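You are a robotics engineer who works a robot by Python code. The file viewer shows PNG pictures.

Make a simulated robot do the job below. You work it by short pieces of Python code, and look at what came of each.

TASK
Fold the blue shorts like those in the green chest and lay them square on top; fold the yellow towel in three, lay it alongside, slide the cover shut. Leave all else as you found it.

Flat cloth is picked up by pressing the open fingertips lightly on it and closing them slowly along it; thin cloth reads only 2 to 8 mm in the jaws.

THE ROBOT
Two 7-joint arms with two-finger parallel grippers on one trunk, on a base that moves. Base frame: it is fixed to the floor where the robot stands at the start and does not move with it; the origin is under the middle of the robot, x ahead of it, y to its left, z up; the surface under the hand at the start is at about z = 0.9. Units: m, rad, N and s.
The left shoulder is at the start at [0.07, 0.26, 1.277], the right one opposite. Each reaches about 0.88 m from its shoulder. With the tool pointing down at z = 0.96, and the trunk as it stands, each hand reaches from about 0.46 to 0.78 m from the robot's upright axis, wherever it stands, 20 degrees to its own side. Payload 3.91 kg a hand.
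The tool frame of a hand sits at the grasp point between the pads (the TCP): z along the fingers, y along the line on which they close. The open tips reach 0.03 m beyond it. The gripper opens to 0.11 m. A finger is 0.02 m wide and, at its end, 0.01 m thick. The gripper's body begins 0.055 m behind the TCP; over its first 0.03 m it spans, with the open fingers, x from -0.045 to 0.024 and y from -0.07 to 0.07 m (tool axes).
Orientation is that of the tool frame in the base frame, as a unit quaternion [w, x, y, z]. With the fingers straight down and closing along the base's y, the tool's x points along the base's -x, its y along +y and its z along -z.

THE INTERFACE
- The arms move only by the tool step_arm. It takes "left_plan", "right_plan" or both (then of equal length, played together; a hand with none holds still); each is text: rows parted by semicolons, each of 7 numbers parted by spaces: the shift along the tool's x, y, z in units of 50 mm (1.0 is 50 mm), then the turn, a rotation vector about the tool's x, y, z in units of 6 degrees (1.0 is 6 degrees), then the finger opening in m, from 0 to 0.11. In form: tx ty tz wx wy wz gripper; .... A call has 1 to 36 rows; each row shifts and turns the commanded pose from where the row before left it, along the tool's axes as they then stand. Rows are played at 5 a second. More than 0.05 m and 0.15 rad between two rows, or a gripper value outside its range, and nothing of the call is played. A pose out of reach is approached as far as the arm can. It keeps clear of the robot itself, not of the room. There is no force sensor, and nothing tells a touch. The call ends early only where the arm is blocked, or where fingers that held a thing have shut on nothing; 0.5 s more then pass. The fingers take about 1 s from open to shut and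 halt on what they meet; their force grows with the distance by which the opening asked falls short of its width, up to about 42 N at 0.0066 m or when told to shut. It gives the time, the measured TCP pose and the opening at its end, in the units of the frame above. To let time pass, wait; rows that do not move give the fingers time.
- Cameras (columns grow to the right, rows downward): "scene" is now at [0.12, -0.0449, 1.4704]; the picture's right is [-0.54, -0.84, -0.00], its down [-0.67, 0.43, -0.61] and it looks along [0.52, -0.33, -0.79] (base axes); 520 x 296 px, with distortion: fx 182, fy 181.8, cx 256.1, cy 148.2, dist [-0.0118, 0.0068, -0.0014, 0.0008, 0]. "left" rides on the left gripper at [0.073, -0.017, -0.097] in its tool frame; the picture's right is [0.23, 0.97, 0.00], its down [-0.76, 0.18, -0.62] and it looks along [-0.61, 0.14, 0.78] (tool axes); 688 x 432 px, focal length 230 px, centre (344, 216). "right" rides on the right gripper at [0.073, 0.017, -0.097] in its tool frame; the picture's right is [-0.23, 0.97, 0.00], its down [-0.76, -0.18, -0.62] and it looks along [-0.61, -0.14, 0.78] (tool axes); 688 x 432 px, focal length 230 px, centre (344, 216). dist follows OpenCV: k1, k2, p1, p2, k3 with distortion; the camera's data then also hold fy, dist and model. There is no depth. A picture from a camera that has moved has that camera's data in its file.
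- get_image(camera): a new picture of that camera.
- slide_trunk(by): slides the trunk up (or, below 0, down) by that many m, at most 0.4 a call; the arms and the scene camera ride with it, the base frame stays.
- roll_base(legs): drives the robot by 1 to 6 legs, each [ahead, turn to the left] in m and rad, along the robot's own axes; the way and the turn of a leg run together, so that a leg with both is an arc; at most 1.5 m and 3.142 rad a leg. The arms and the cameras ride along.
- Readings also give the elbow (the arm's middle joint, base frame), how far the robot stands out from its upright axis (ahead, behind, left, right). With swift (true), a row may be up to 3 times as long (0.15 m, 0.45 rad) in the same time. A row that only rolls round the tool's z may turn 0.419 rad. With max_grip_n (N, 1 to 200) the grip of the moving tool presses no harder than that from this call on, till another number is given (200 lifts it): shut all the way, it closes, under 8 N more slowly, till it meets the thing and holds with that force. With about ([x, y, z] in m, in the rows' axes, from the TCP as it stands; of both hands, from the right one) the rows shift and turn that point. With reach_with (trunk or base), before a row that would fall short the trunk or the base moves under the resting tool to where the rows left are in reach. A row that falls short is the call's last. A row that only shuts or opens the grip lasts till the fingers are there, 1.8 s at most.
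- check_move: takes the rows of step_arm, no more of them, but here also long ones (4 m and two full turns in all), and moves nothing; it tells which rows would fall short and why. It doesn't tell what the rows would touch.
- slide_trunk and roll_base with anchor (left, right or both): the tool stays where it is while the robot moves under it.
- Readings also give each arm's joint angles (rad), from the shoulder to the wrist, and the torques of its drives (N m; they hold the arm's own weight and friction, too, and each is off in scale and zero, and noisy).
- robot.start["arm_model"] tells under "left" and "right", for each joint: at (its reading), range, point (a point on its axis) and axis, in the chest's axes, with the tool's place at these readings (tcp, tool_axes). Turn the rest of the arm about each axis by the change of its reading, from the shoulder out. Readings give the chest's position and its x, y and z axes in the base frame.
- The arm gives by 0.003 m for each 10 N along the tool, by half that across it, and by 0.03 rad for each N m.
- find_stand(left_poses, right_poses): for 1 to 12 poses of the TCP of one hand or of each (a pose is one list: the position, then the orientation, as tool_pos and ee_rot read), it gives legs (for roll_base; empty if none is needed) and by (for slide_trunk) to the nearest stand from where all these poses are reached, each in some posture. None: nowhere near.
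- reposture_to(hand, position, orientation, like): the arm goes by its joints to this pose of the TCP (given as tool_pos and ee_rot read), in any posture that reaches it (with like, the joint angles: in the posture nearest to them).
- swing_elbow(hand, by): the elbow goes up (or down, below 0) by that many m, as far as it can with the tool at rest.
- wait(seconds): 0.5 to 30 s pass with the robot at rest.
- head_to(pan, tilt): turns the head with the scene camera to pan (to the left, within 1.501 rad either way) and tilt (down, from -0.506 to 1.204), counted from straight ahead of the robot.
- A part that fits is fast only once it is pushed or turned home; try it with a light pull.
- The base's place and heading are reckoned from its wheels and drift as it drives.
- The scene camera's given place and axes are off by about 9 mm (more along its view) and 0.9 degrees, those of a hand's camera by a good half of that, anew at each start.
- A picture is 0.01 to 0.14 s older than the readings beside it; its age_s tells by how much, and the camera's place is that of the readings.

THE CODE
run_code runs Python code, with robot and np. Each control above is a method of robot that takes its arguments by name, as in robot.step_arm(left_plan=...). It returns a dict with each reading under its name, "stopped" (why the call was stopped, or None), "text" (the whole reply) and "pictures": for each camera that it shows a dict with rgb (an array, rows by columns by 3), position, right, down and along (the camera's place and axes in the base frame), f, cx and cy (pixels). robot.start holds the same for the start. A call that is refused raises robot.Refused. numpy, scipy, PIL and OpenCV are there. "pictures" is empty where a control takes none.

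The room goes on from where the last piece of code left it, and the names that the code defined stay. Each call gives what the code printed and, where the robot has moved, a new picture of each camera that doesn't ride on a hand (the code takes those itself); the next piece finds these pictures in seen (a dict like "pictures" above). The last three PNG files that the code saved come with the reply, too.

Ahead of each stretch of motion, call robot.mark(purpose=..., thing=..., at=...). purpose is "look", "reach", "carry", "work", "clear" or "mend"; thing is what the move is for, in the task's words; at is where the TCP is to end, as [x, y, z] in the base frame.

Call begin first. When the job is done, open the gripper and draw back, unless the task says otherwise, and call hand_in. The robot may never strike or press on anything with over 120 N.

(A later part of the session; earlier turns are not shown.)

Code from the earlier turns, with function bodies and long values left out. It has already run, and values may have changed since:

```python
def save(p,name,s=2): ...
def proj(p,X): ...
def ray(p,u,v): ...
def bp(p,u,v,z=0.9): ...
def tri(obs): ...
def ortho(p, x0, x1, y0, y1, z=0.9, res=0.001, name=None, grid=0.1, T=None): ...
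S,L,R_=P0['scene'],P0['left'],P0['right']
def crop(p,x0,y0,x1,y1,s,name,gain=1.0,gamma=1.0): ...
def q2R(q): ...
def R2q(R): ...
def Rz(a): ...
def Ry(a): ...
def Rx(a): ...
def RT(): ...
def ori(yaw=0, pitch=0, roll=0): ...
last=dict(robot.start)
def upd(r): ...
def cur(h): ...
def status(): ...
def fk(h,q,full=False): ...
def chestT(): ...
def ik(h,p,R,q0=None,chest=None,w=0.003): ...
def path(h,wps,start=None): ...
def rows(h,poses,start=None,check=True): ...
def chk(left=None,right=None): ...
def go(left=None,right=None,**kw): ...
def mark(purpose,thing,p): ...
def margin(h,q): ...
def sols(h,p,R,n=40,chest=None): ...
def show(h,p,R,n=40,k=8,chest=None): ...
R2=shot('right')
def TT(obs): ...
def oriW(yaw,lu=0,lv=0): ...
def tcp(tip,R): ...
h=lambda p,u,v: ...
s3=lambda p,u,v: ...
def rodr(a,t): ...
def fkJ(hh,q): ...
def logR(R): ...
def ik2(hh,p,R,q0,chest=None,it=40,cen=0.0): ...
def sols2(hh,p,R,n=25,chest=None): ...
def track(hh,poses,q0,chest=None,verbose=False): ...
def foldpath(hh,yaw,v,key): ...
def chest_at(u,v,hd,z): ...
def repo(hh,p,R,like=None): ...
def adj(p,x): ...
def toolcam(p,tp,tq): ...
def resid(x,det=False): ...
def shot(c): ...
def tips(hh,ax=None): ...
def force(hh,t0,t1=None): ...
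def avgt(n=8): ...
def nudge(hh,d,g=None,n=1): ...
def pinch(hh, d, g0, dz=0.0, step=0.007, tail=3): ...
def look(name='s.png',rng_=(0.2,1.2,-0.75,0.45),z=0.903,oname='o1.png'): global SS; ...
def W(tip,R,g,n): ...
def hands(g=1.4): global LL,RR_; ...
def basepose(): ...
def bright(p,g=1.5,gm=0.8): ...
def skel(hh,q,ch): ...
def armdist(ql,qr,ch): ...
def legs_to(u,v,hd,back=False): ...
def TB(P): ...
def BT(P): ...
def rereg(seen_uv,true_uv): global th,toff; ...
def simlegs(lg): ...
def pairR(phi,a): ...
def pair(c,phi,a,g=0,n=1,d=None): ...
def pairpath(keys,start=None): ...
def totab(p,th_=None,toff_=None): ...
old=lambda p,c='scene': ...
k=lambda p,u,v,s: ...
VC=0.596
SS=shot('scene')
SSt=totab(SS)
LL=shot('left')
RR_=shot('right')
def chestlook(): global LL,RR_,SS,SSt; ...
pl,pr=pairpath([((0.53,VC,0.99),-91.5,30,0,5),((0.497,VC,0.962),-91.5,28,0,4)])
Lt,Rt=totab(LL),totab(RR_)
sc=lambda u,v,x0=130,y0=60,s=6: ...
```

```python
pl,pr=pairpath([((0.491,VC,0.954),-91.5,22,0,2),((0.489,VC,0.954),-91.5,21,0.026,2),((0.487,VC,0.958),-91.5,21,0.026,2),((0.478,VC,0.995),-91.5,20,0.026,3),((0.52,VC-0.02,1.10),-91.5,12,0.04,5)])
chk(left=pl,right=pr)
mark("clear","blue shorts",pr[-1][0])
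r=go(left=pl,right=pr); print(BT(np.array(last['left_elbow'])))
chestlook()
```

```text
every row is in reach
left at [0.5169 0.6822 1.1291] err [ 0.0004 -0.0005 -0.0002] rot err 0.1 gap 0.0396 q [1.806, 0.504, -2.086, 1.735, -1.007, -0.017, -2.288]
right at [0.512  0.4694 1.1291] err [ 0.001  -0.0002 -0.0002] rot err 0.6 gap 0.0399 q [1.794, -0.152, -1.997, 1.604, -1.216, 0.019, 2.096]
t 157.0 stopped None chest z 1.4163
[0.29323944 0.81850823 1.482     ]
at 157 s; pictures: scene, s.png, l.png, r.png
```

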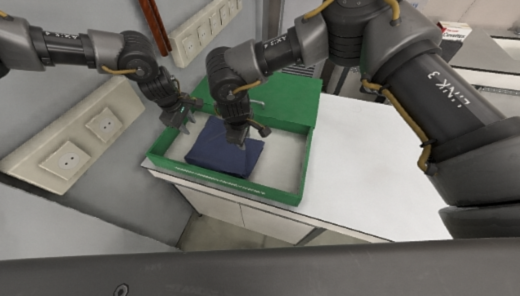

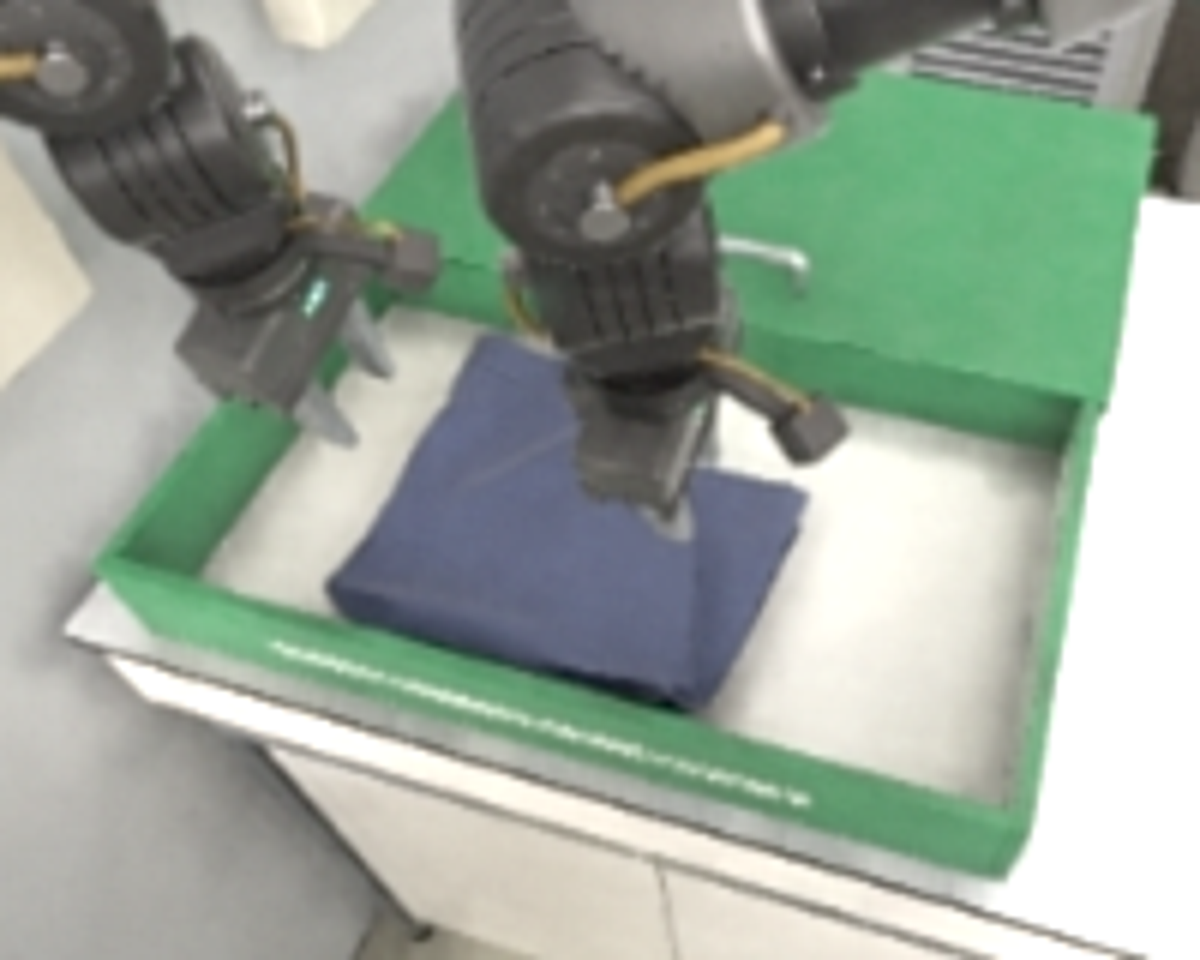

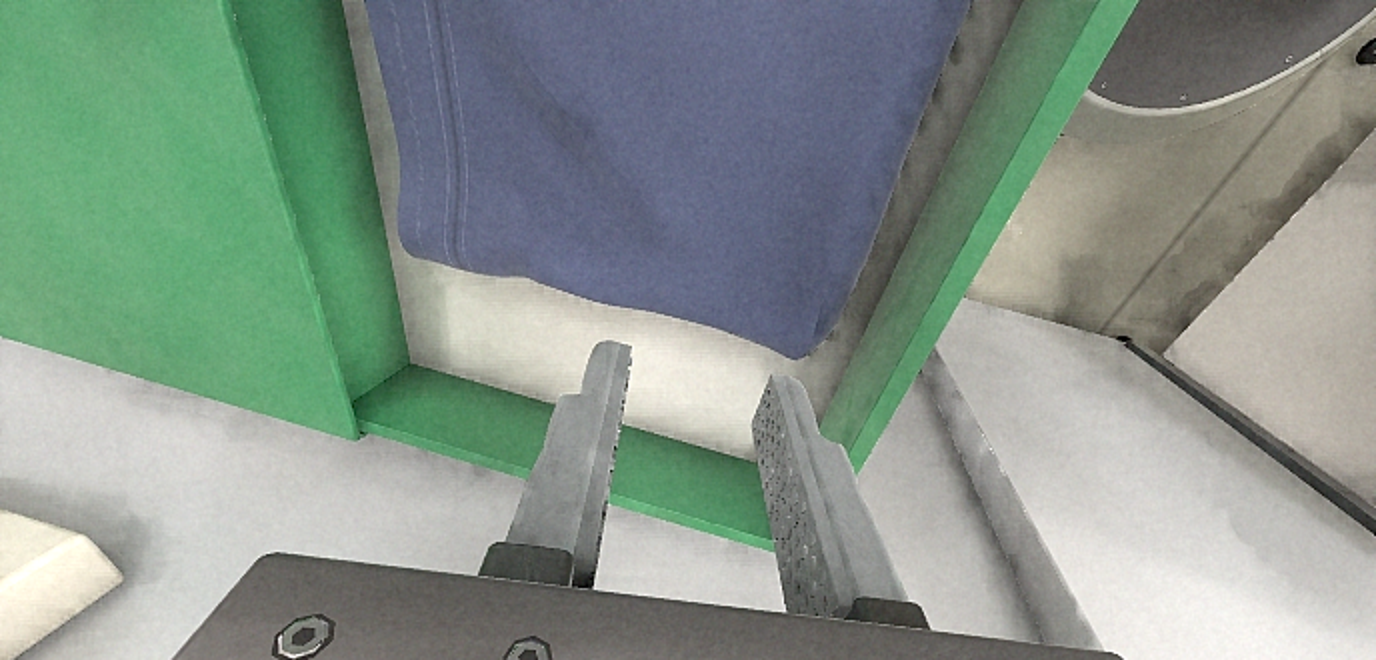

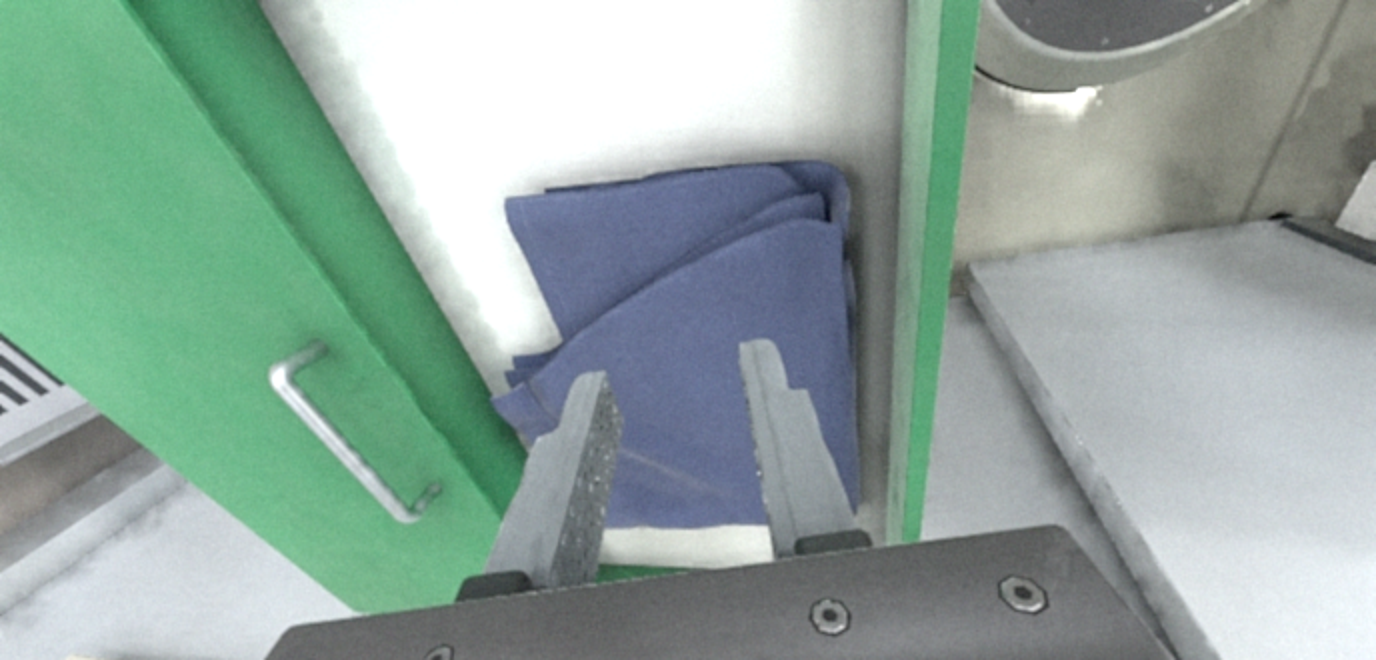

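```python
Lt1,Rt1,St1=totab(LL),totab(RR_),SSt
print('waist outer corner', tri([h(Rt1,491,400),h(Rt,402,445)]))
print('fold L',tri([h(Lt1,797,358),sc(327,585)]))
print('waist L',tri([h(Lt1,405,250),sc(485,336)]))
print('hem',tri([h(Rt1,505,199),sc(808,490)]))
pl=path('left',[W((0.55,0.47,1.11),oriW(100,3),0.05,6)])
pr=path('right',[W((0.54,0.15,1.12),oriW(110,0),0.05,9)])
pl=path('left',[W((0.55,0.50,1.11),oriW(100,3),0.05,9)])
chk(left=pl,right=pr)
mark("clear","blue shorts",pr[-1][0])
r=go(left=pl,right=pr)
chestlook(); Lt2=totab(LL)
_=ortho(bright(Lt2,1.4),0.40,0.80,0.38,0.80,z=0.94,res=0.0004,name='r.png',grid=0.05)
```

```text
waist outer corner (array([0.73298733, 0.55538422, 0.95955265]), [array([0., 0.]), array([-0., -0.])])
fold L (array([0.47622307, 0.73048052, 0.95088688]), [array([-0. ,  0.1]), array([0., 0.])])
waist L (array([0.75948349, 0.7455925 , 0.92313992]), [array([-0., -0.]), array([-0.,  0.])])
hem (array([0.61403547, 0.41962338, 1.00288446]), [array([0.1, 0.1]), array([ 0., -0.])])
every row is in reach
left at [0.5478 0.5011 1.1396] err [-0.0007  0.0011 -0.0004] rot err 0.2 gap 0.0498 q [1.765, 0.045, -1.951, 1.494, -1.192, 0.173, -1.845]
right at [0.5385 0.1509 1.149 ] err [-0.0015  0.0009 -0.001 ] rot err 0.5 gap 0.0489 q [1.929, 0.749, -2.121, 2.227, -1.178, 0.031, 1.405]
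t 159.4 stopped None chest z 1.4159
at 159 s; pictures: scene, s.png, l.png, r.png
```

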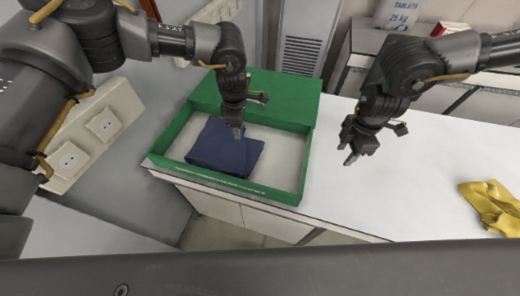

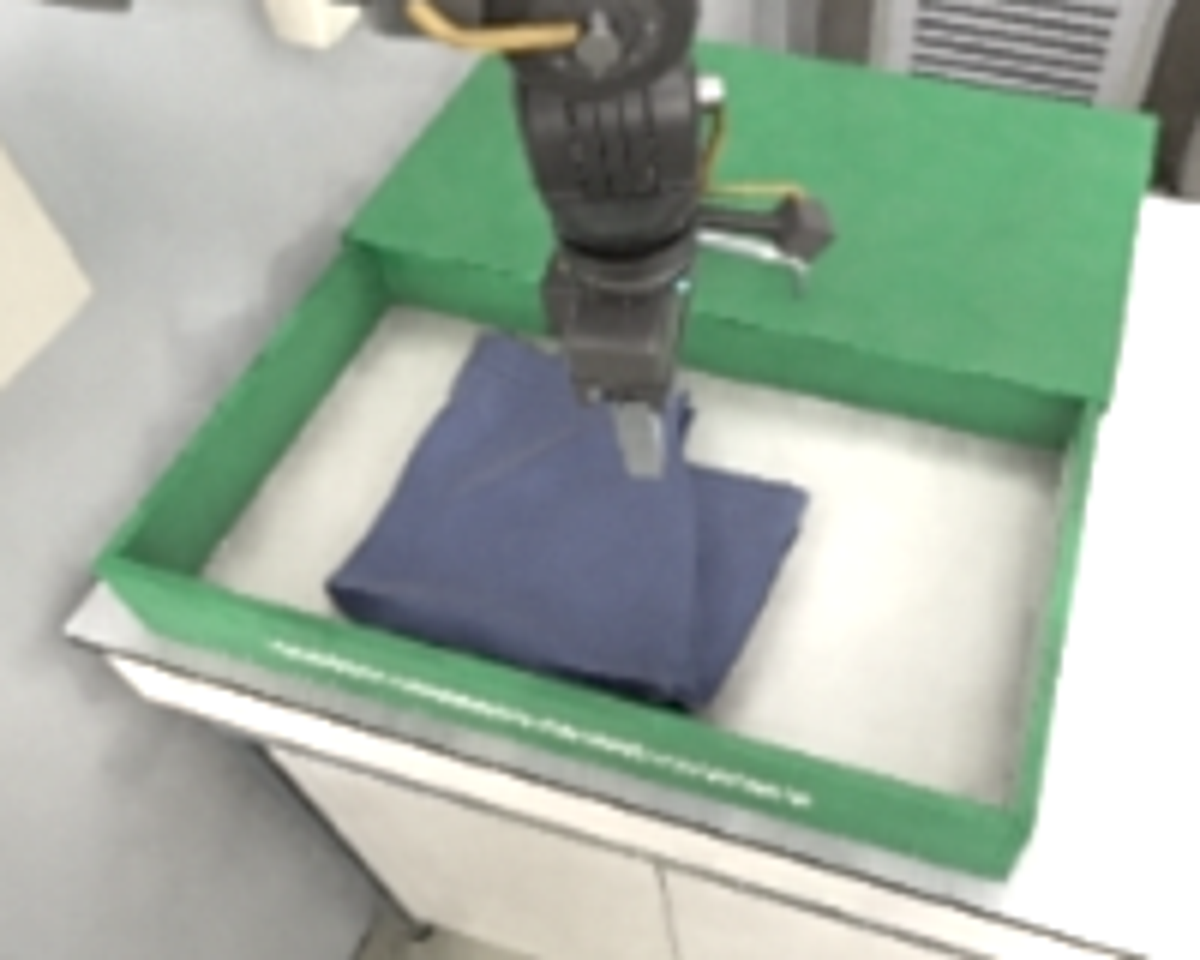

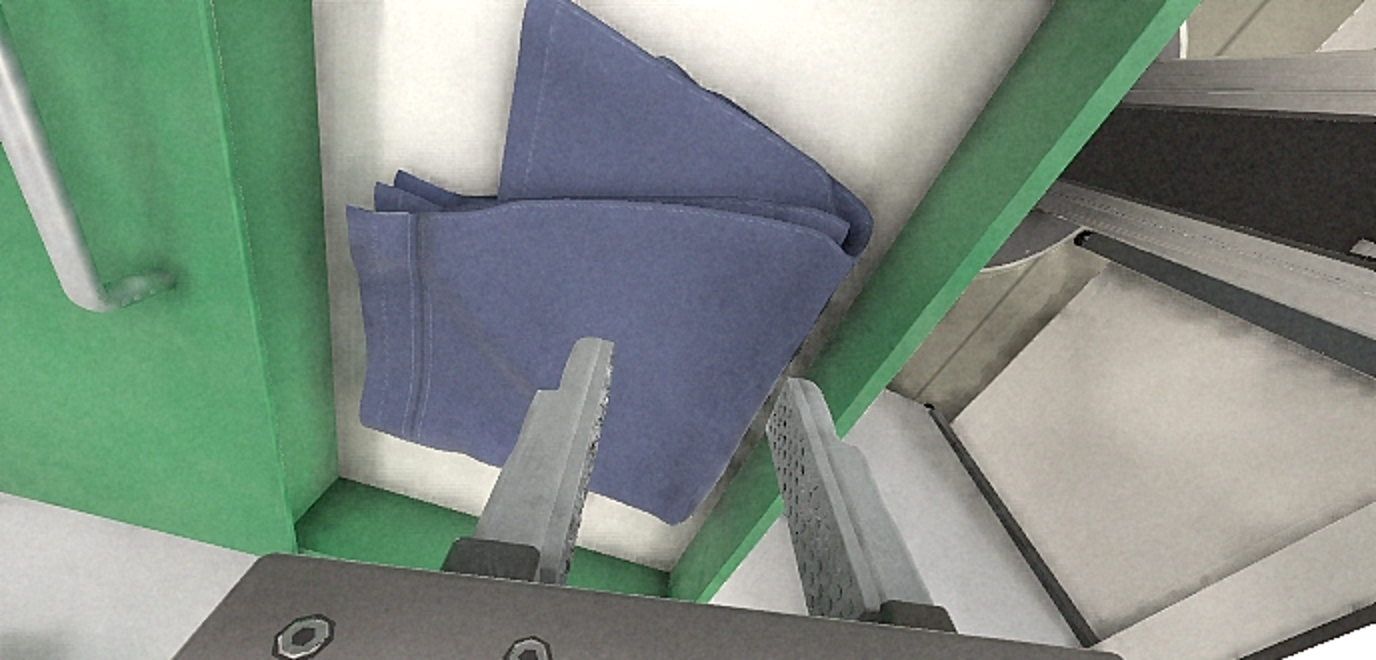

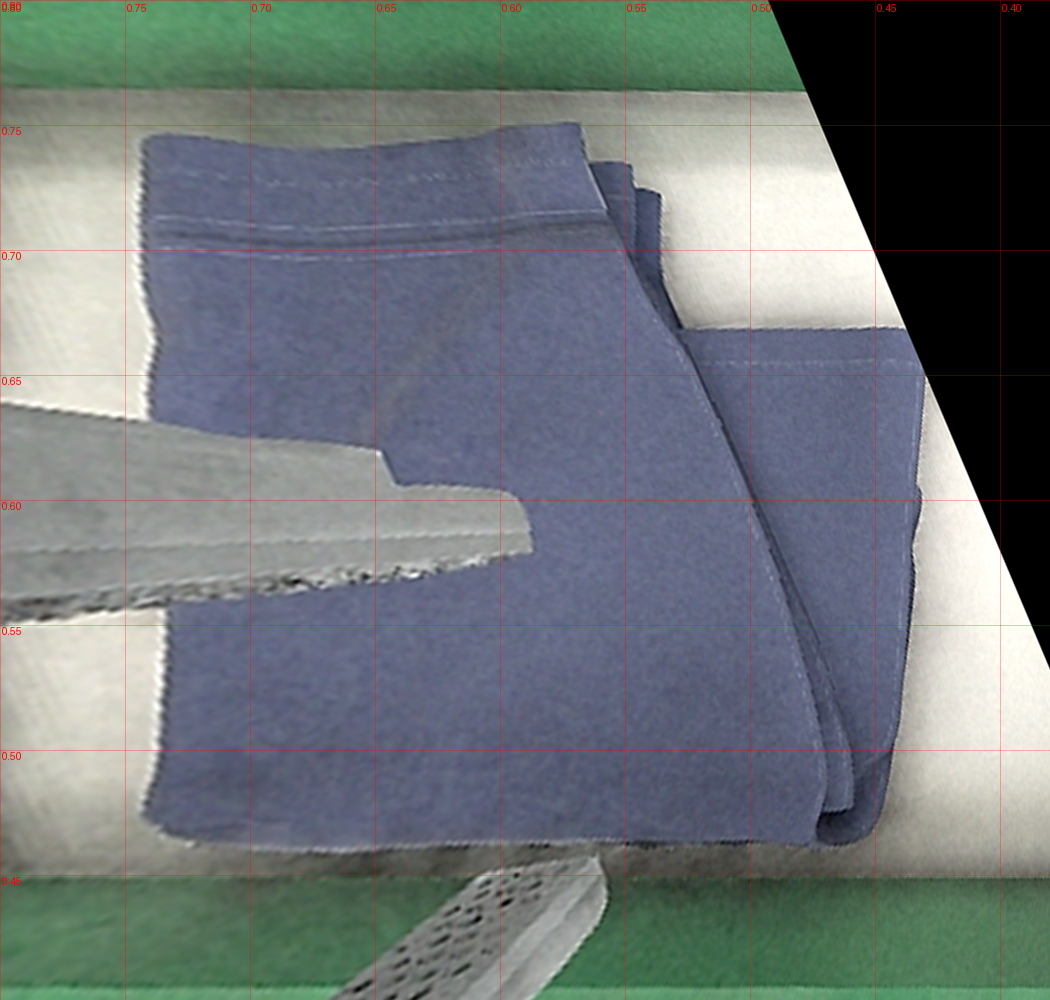

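```python
R0t,R2t=old(R_,'right'),old(R2,'right')
crop(R0t,0,0,260,240,5,'c1.png',1.4,0.9)
uv=proj(R2t,np.array([[0.8,-0.36,0.9],[0.8,-0.68,0.9],[0.5,-0.36,0.9],[0.5,-0.68,0.9]])); print(uv)
crop(R2t,180,30,470,240,5,'c2.png',1.4,0.9)
```

```text
[[417.71474127 274.23597479]
 [251.40170751 295.55689456]
 [414.73077325  88.95569607]
 [136.91114751 151.84335464]]
at 159 s; pictures: c1.png, c2.png
```

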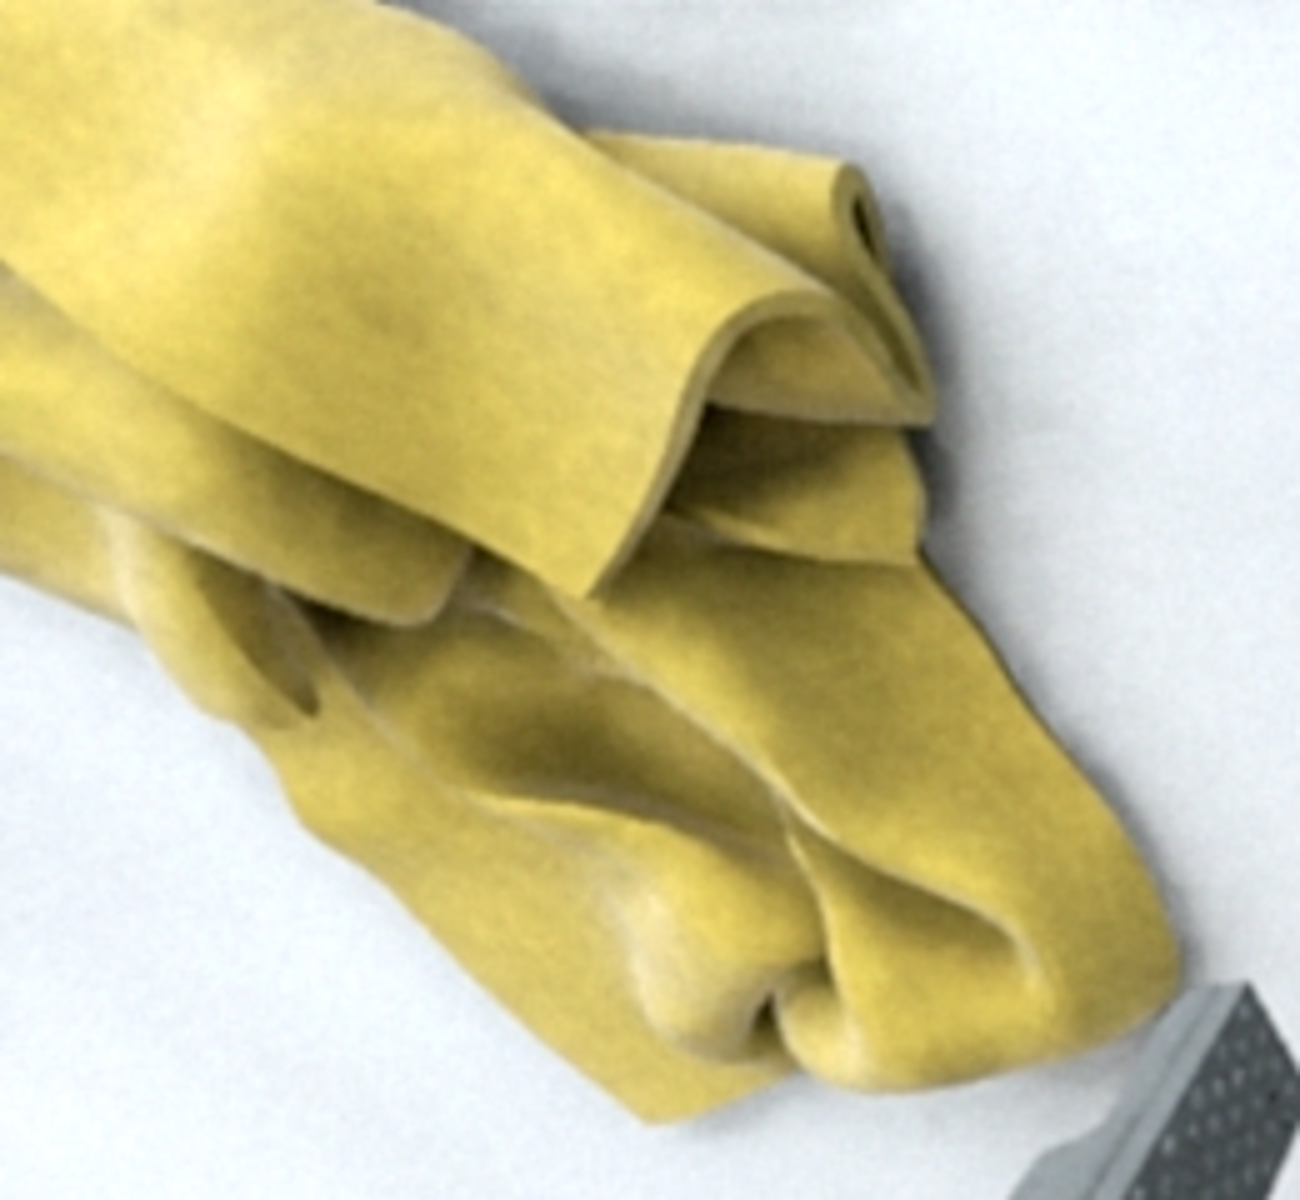

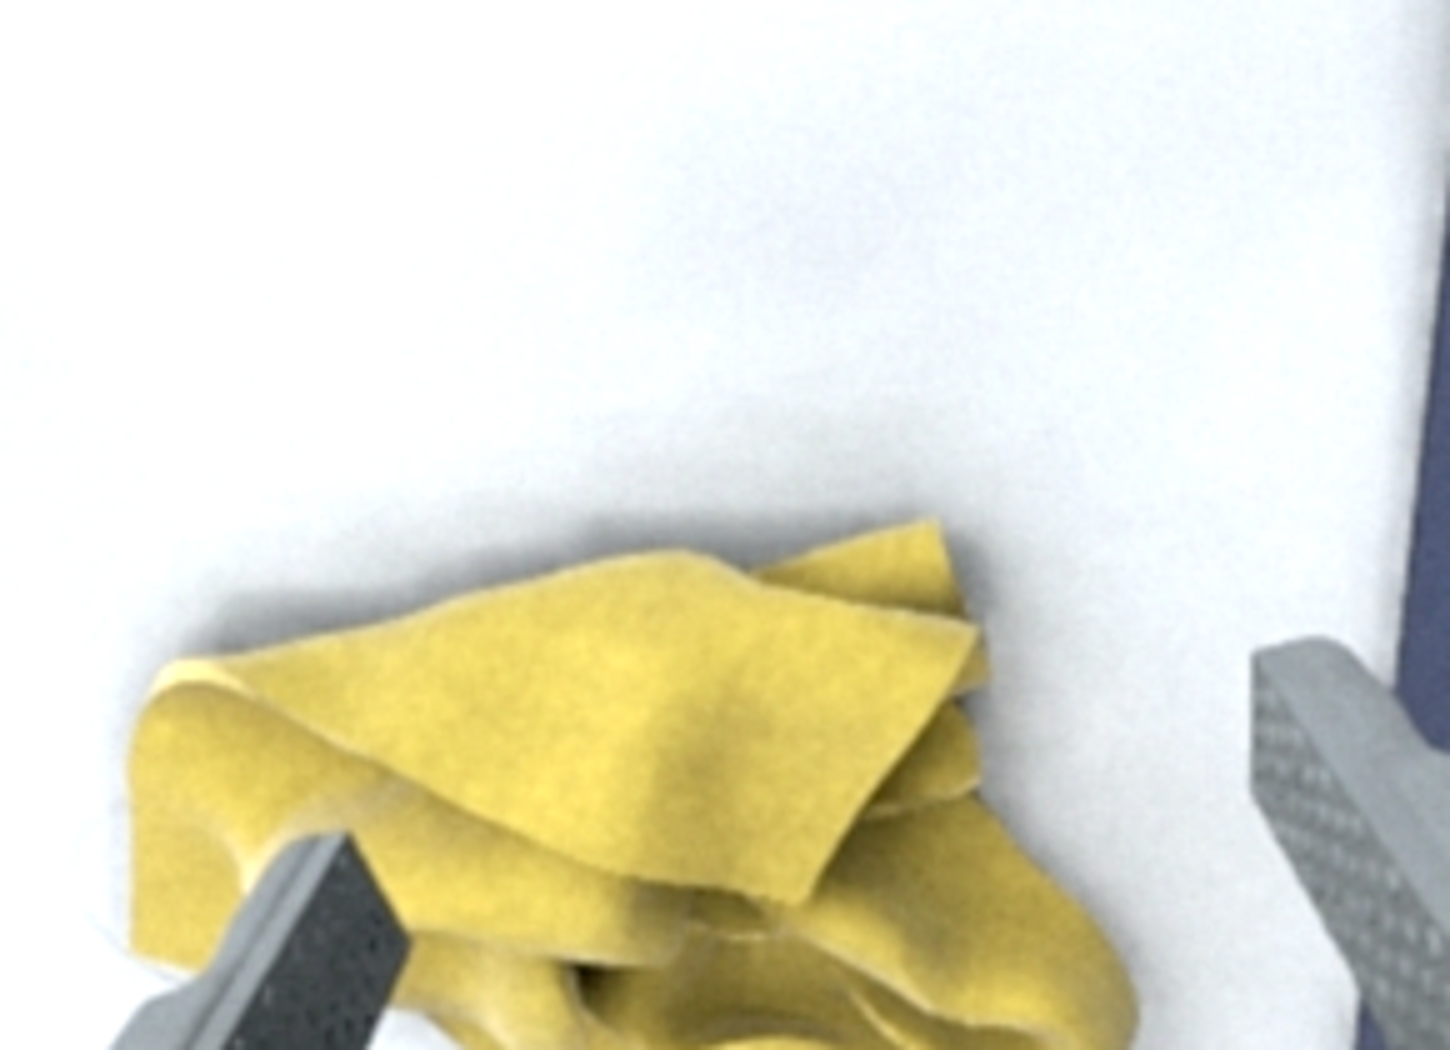

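```python
print(last['stands out'],BT(np.array(last['left_elbow'])),BT(np.array(last['right_elbow'])),basepose())
lg=[[0,-1.82],[0.59,0],[0,1.0]]; simlegs(lg)
save(LL,'l.png',2); RR_=shot('right'); save(RR_,'r.png',2)
```

```text
[0.6, 0.28, 0.33, 0.58] [0.3834717  0.66839448 1.478     ] [ 0.54025132 -0.06773673  1.504     ] (np.float64(0.0407), np.float64(0.2881), np.float64(19.07))
  -> 0.041 0.288 -85.2 min leg dist 0.447
  -> 0.09 -0.3 -85.2 min leg dist 0.381
  -> 0.09 -0.3 -27.9 min leg dist 0.522
at 159 s; pictures: l.png, r.png
```

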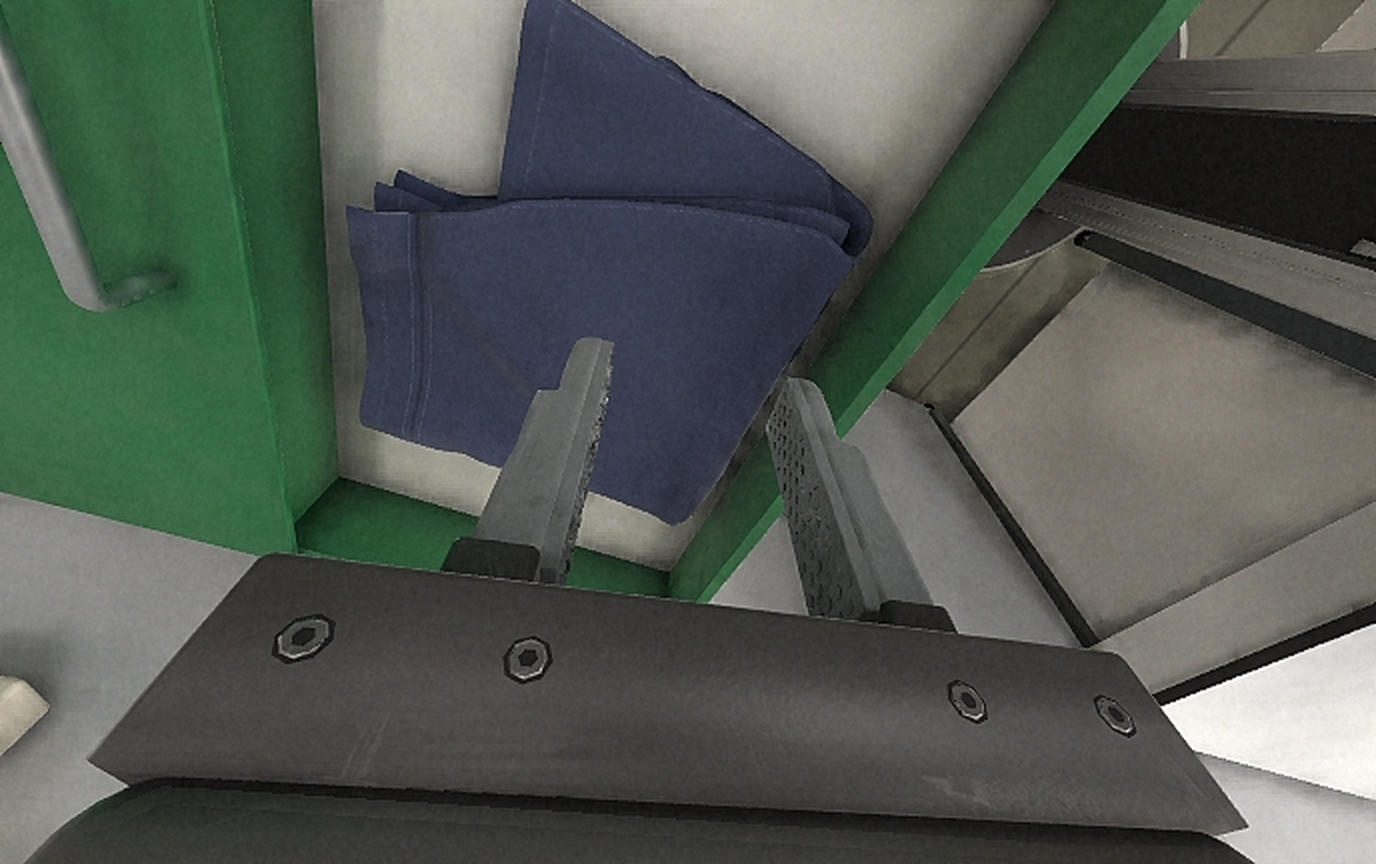

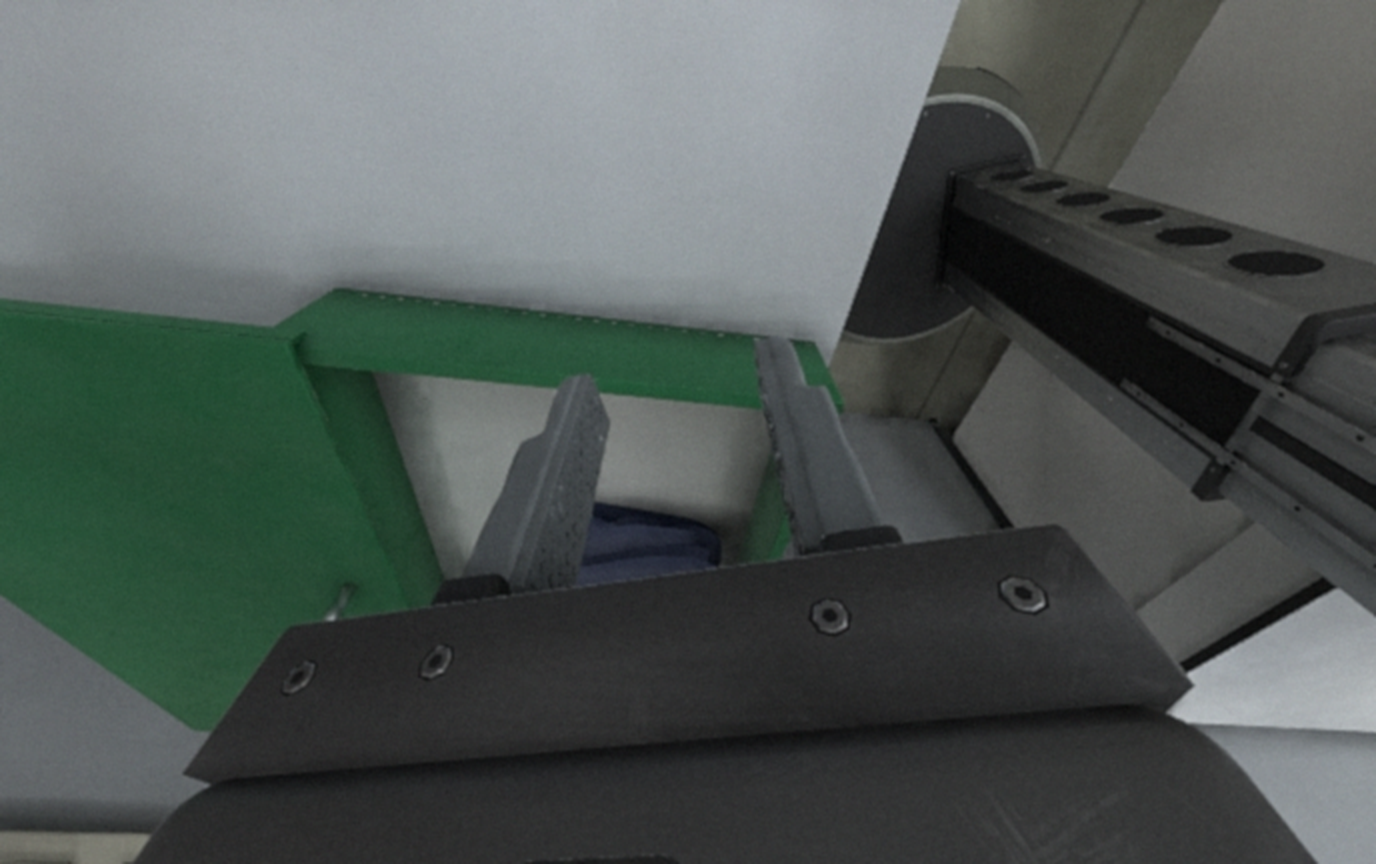

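```python
def rel(x,y,z):
    u,v,hd=basepose(); return Rz(hd)@np.array([x,y,0])+[u,v,z]
hd=basepose()[2]
pl=path('left',[W(rel(0.53,0.14,1.13),oriW(hd+140,0),0.05,9)])
pr=path('right',[W(rel(0.54,-0.13,1.13),oriW(hd+150,0),0.05,9)])
chk(left=pl,right=pr)
mark("reach","yellow towel, two corners",(0.61,-0.65,0.95))
r=go(left=pl,right=pr); print(last['stands out'])
lg=[[0,-1.80],[0.60,0],[0,0.98]]; simlegs(lg)
r=upd(robot.roll_base(legs=lg)); status(); print(basepose())
look(rng_=(0.2,1.2,-1.0,0.3)); hands()
```

```text
every row is in reach
left at [0.4959 0.5937 1.1604] err [-0.      0.0001  0.0004] rot err 0.3 gap 0.0498 q [1.826, 0.3, -1.96, 1.724, -1.23, 0.188, -0.862]
right at [0.5921 0.3414 1.1608] err [-0.0014 -0.0002  0.0008] rot err 0.3 gap 0.0489 q [1.89, 0.241, -2.087, 1.689, -1.101, 0.262, 0.379]
t 161.7 stopped None chest z 1.416
[0.62, 0.28, 0.42, 0.4]
  -> 0.041 0.288 -84.1 min leg dist 0.447
  -> 0.103 -0.309 -84.1 min leg dist 0.376
  -> 0.103 -0.309 -27.9 min leg dist 0.520
left p [ 0.6403 -0.4363  1.1607] z [ 0.002  0.004 -1.   ] y [-0.936 -0.353 -0.003] gap 0.0498 q [1.824, 0.3, -1.958, 1.721, -1.232, 0.192, -0.862]
right p [ 0.5157 -0.6755  1.16  ] z [-0.001  0.003 -1.   ] y [-0.859 -0.512 -0.   ] gap 0.0489 q [1.901, 0.236, -2.108, 1.691, -1.08, 0.267, 0.387]
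t 172.3 stopped None base [0.0145, -0.3314, -0.935] chest [0.0157, -0.3301, 1.4161] out [0.62, 0.28, 0.41, 0.4]
(np.float64(0.1125), np.float64(-0.3023), np.float64(-29.12))
at 172 s; pictures: scene, o1.png, l.png, r.png
```

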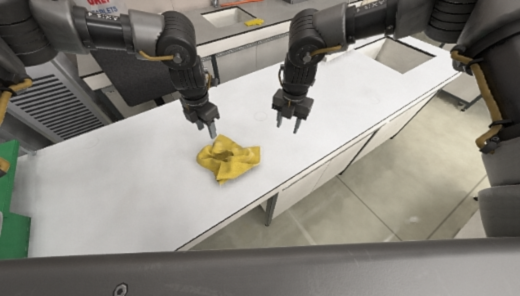

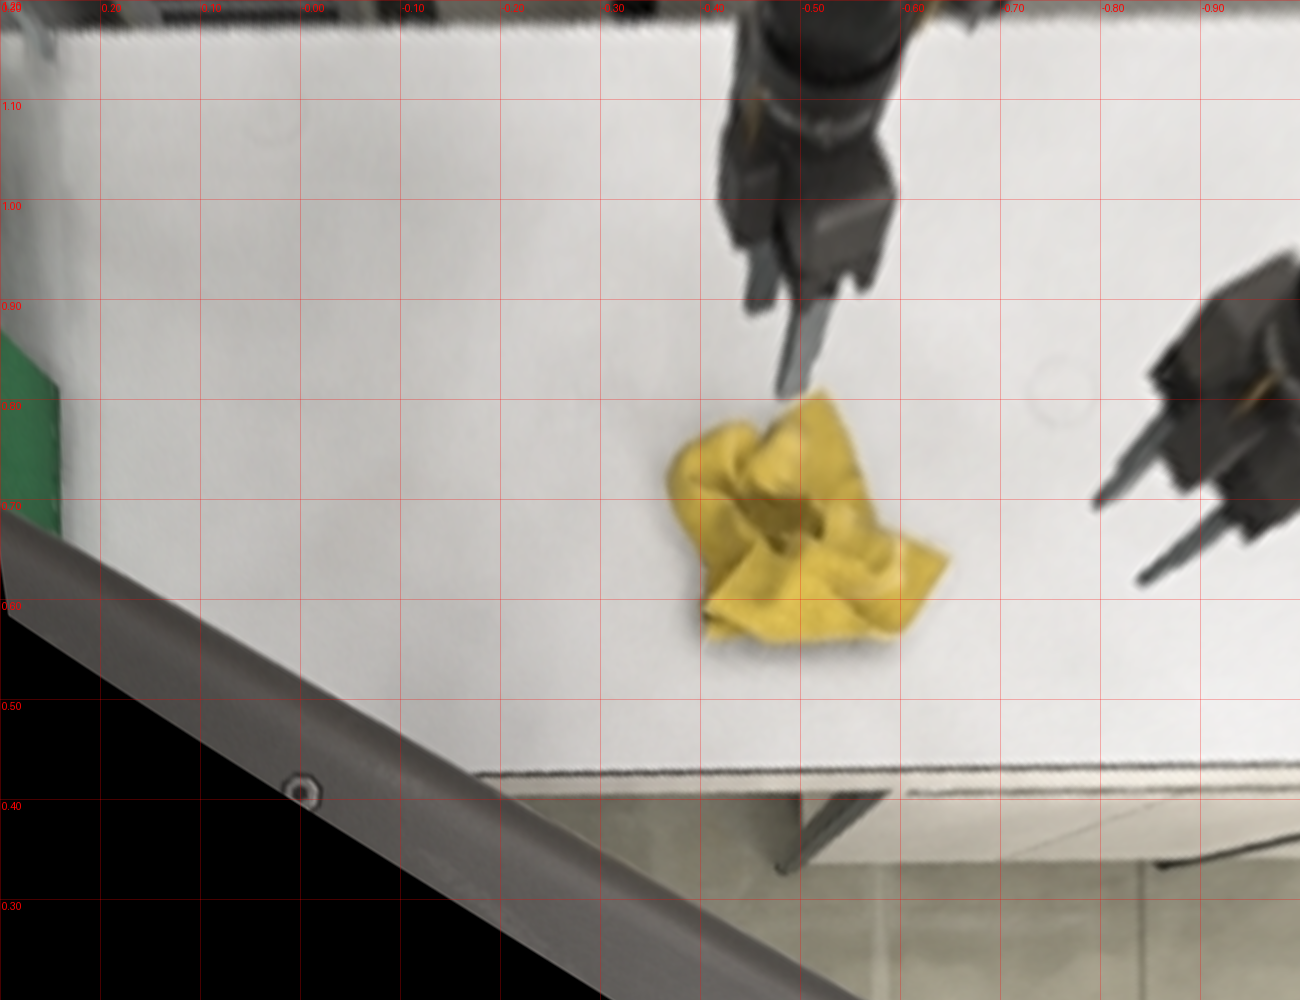

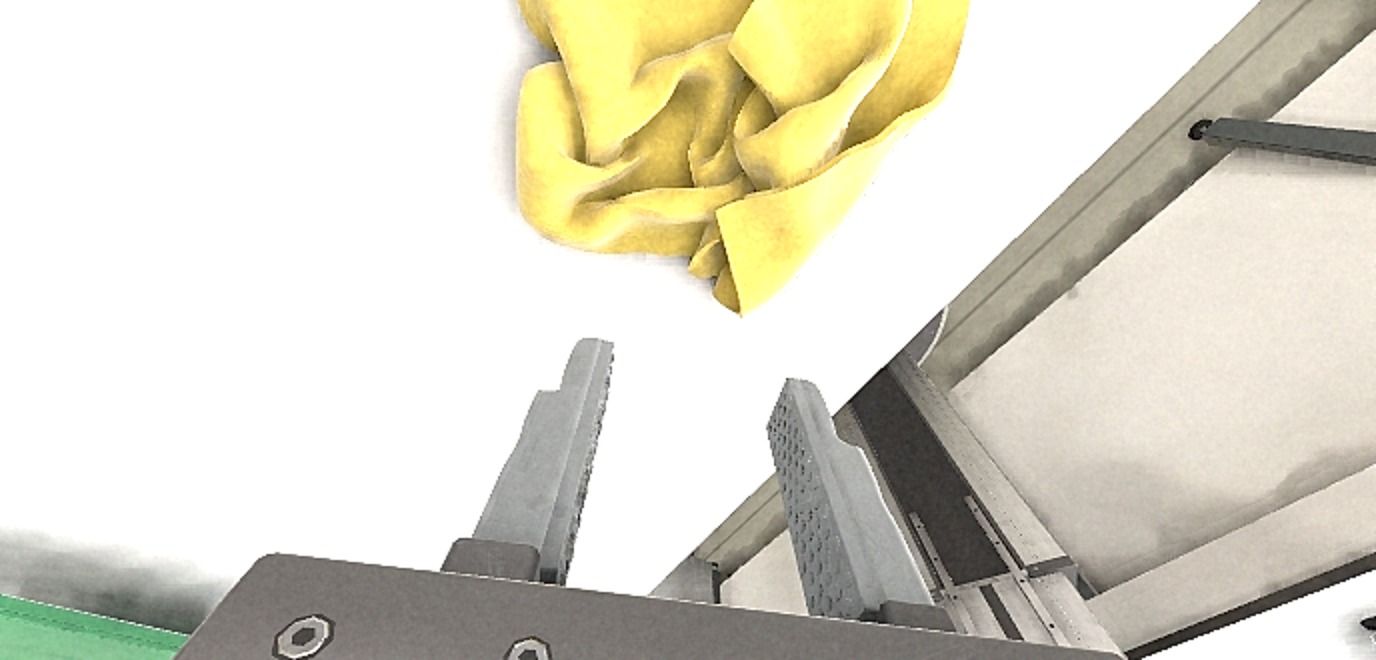

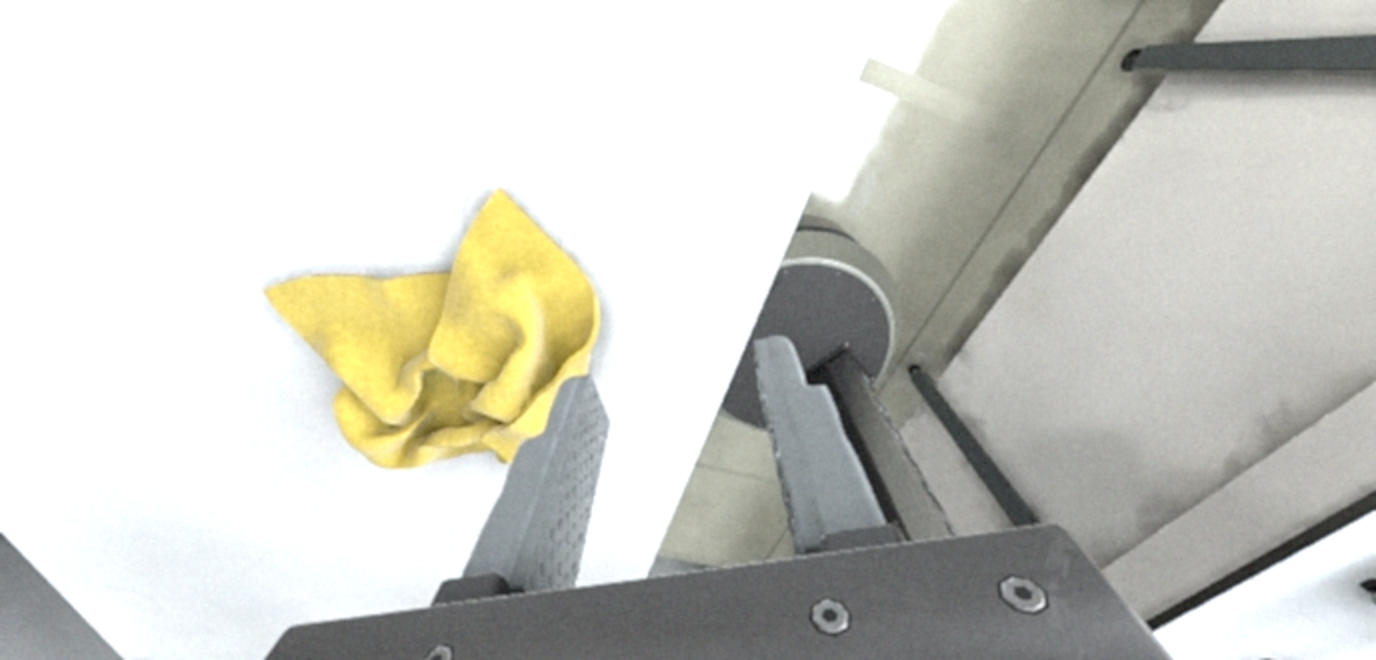

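```python
rereg([(0.81,-0.522),(0.64,-0.65),(0.424,-0.2),(0.435,-0.9)],[(0.780,-0.535),(0.608,-0.66),(0.400,-0.207),(0.400,-0.907)])
Lt,Rt,SSt=totab(LL),totab(RR_),totab(SS)
crop(LL,240,0,500,180,5,'c1.png',1.1,1.2); crop(RR_,120,80,320,250,6,'c2.png',1.3,1.2); crop(SS,185,125,275,195,12,'c3.png',1.1,1.2)
```

```text
dth 0.9040169797480192
resid [[-0.0004, 0.0001], [-0.0003, 0.0004], [0.0003, -0.0003], [0.0004, -0.0002]] (np.float64(0.0865), np.float64(-0.3042), np.float64(-30.02))
at 172 s; pictures: c1.png, c2.png, c3.png
```

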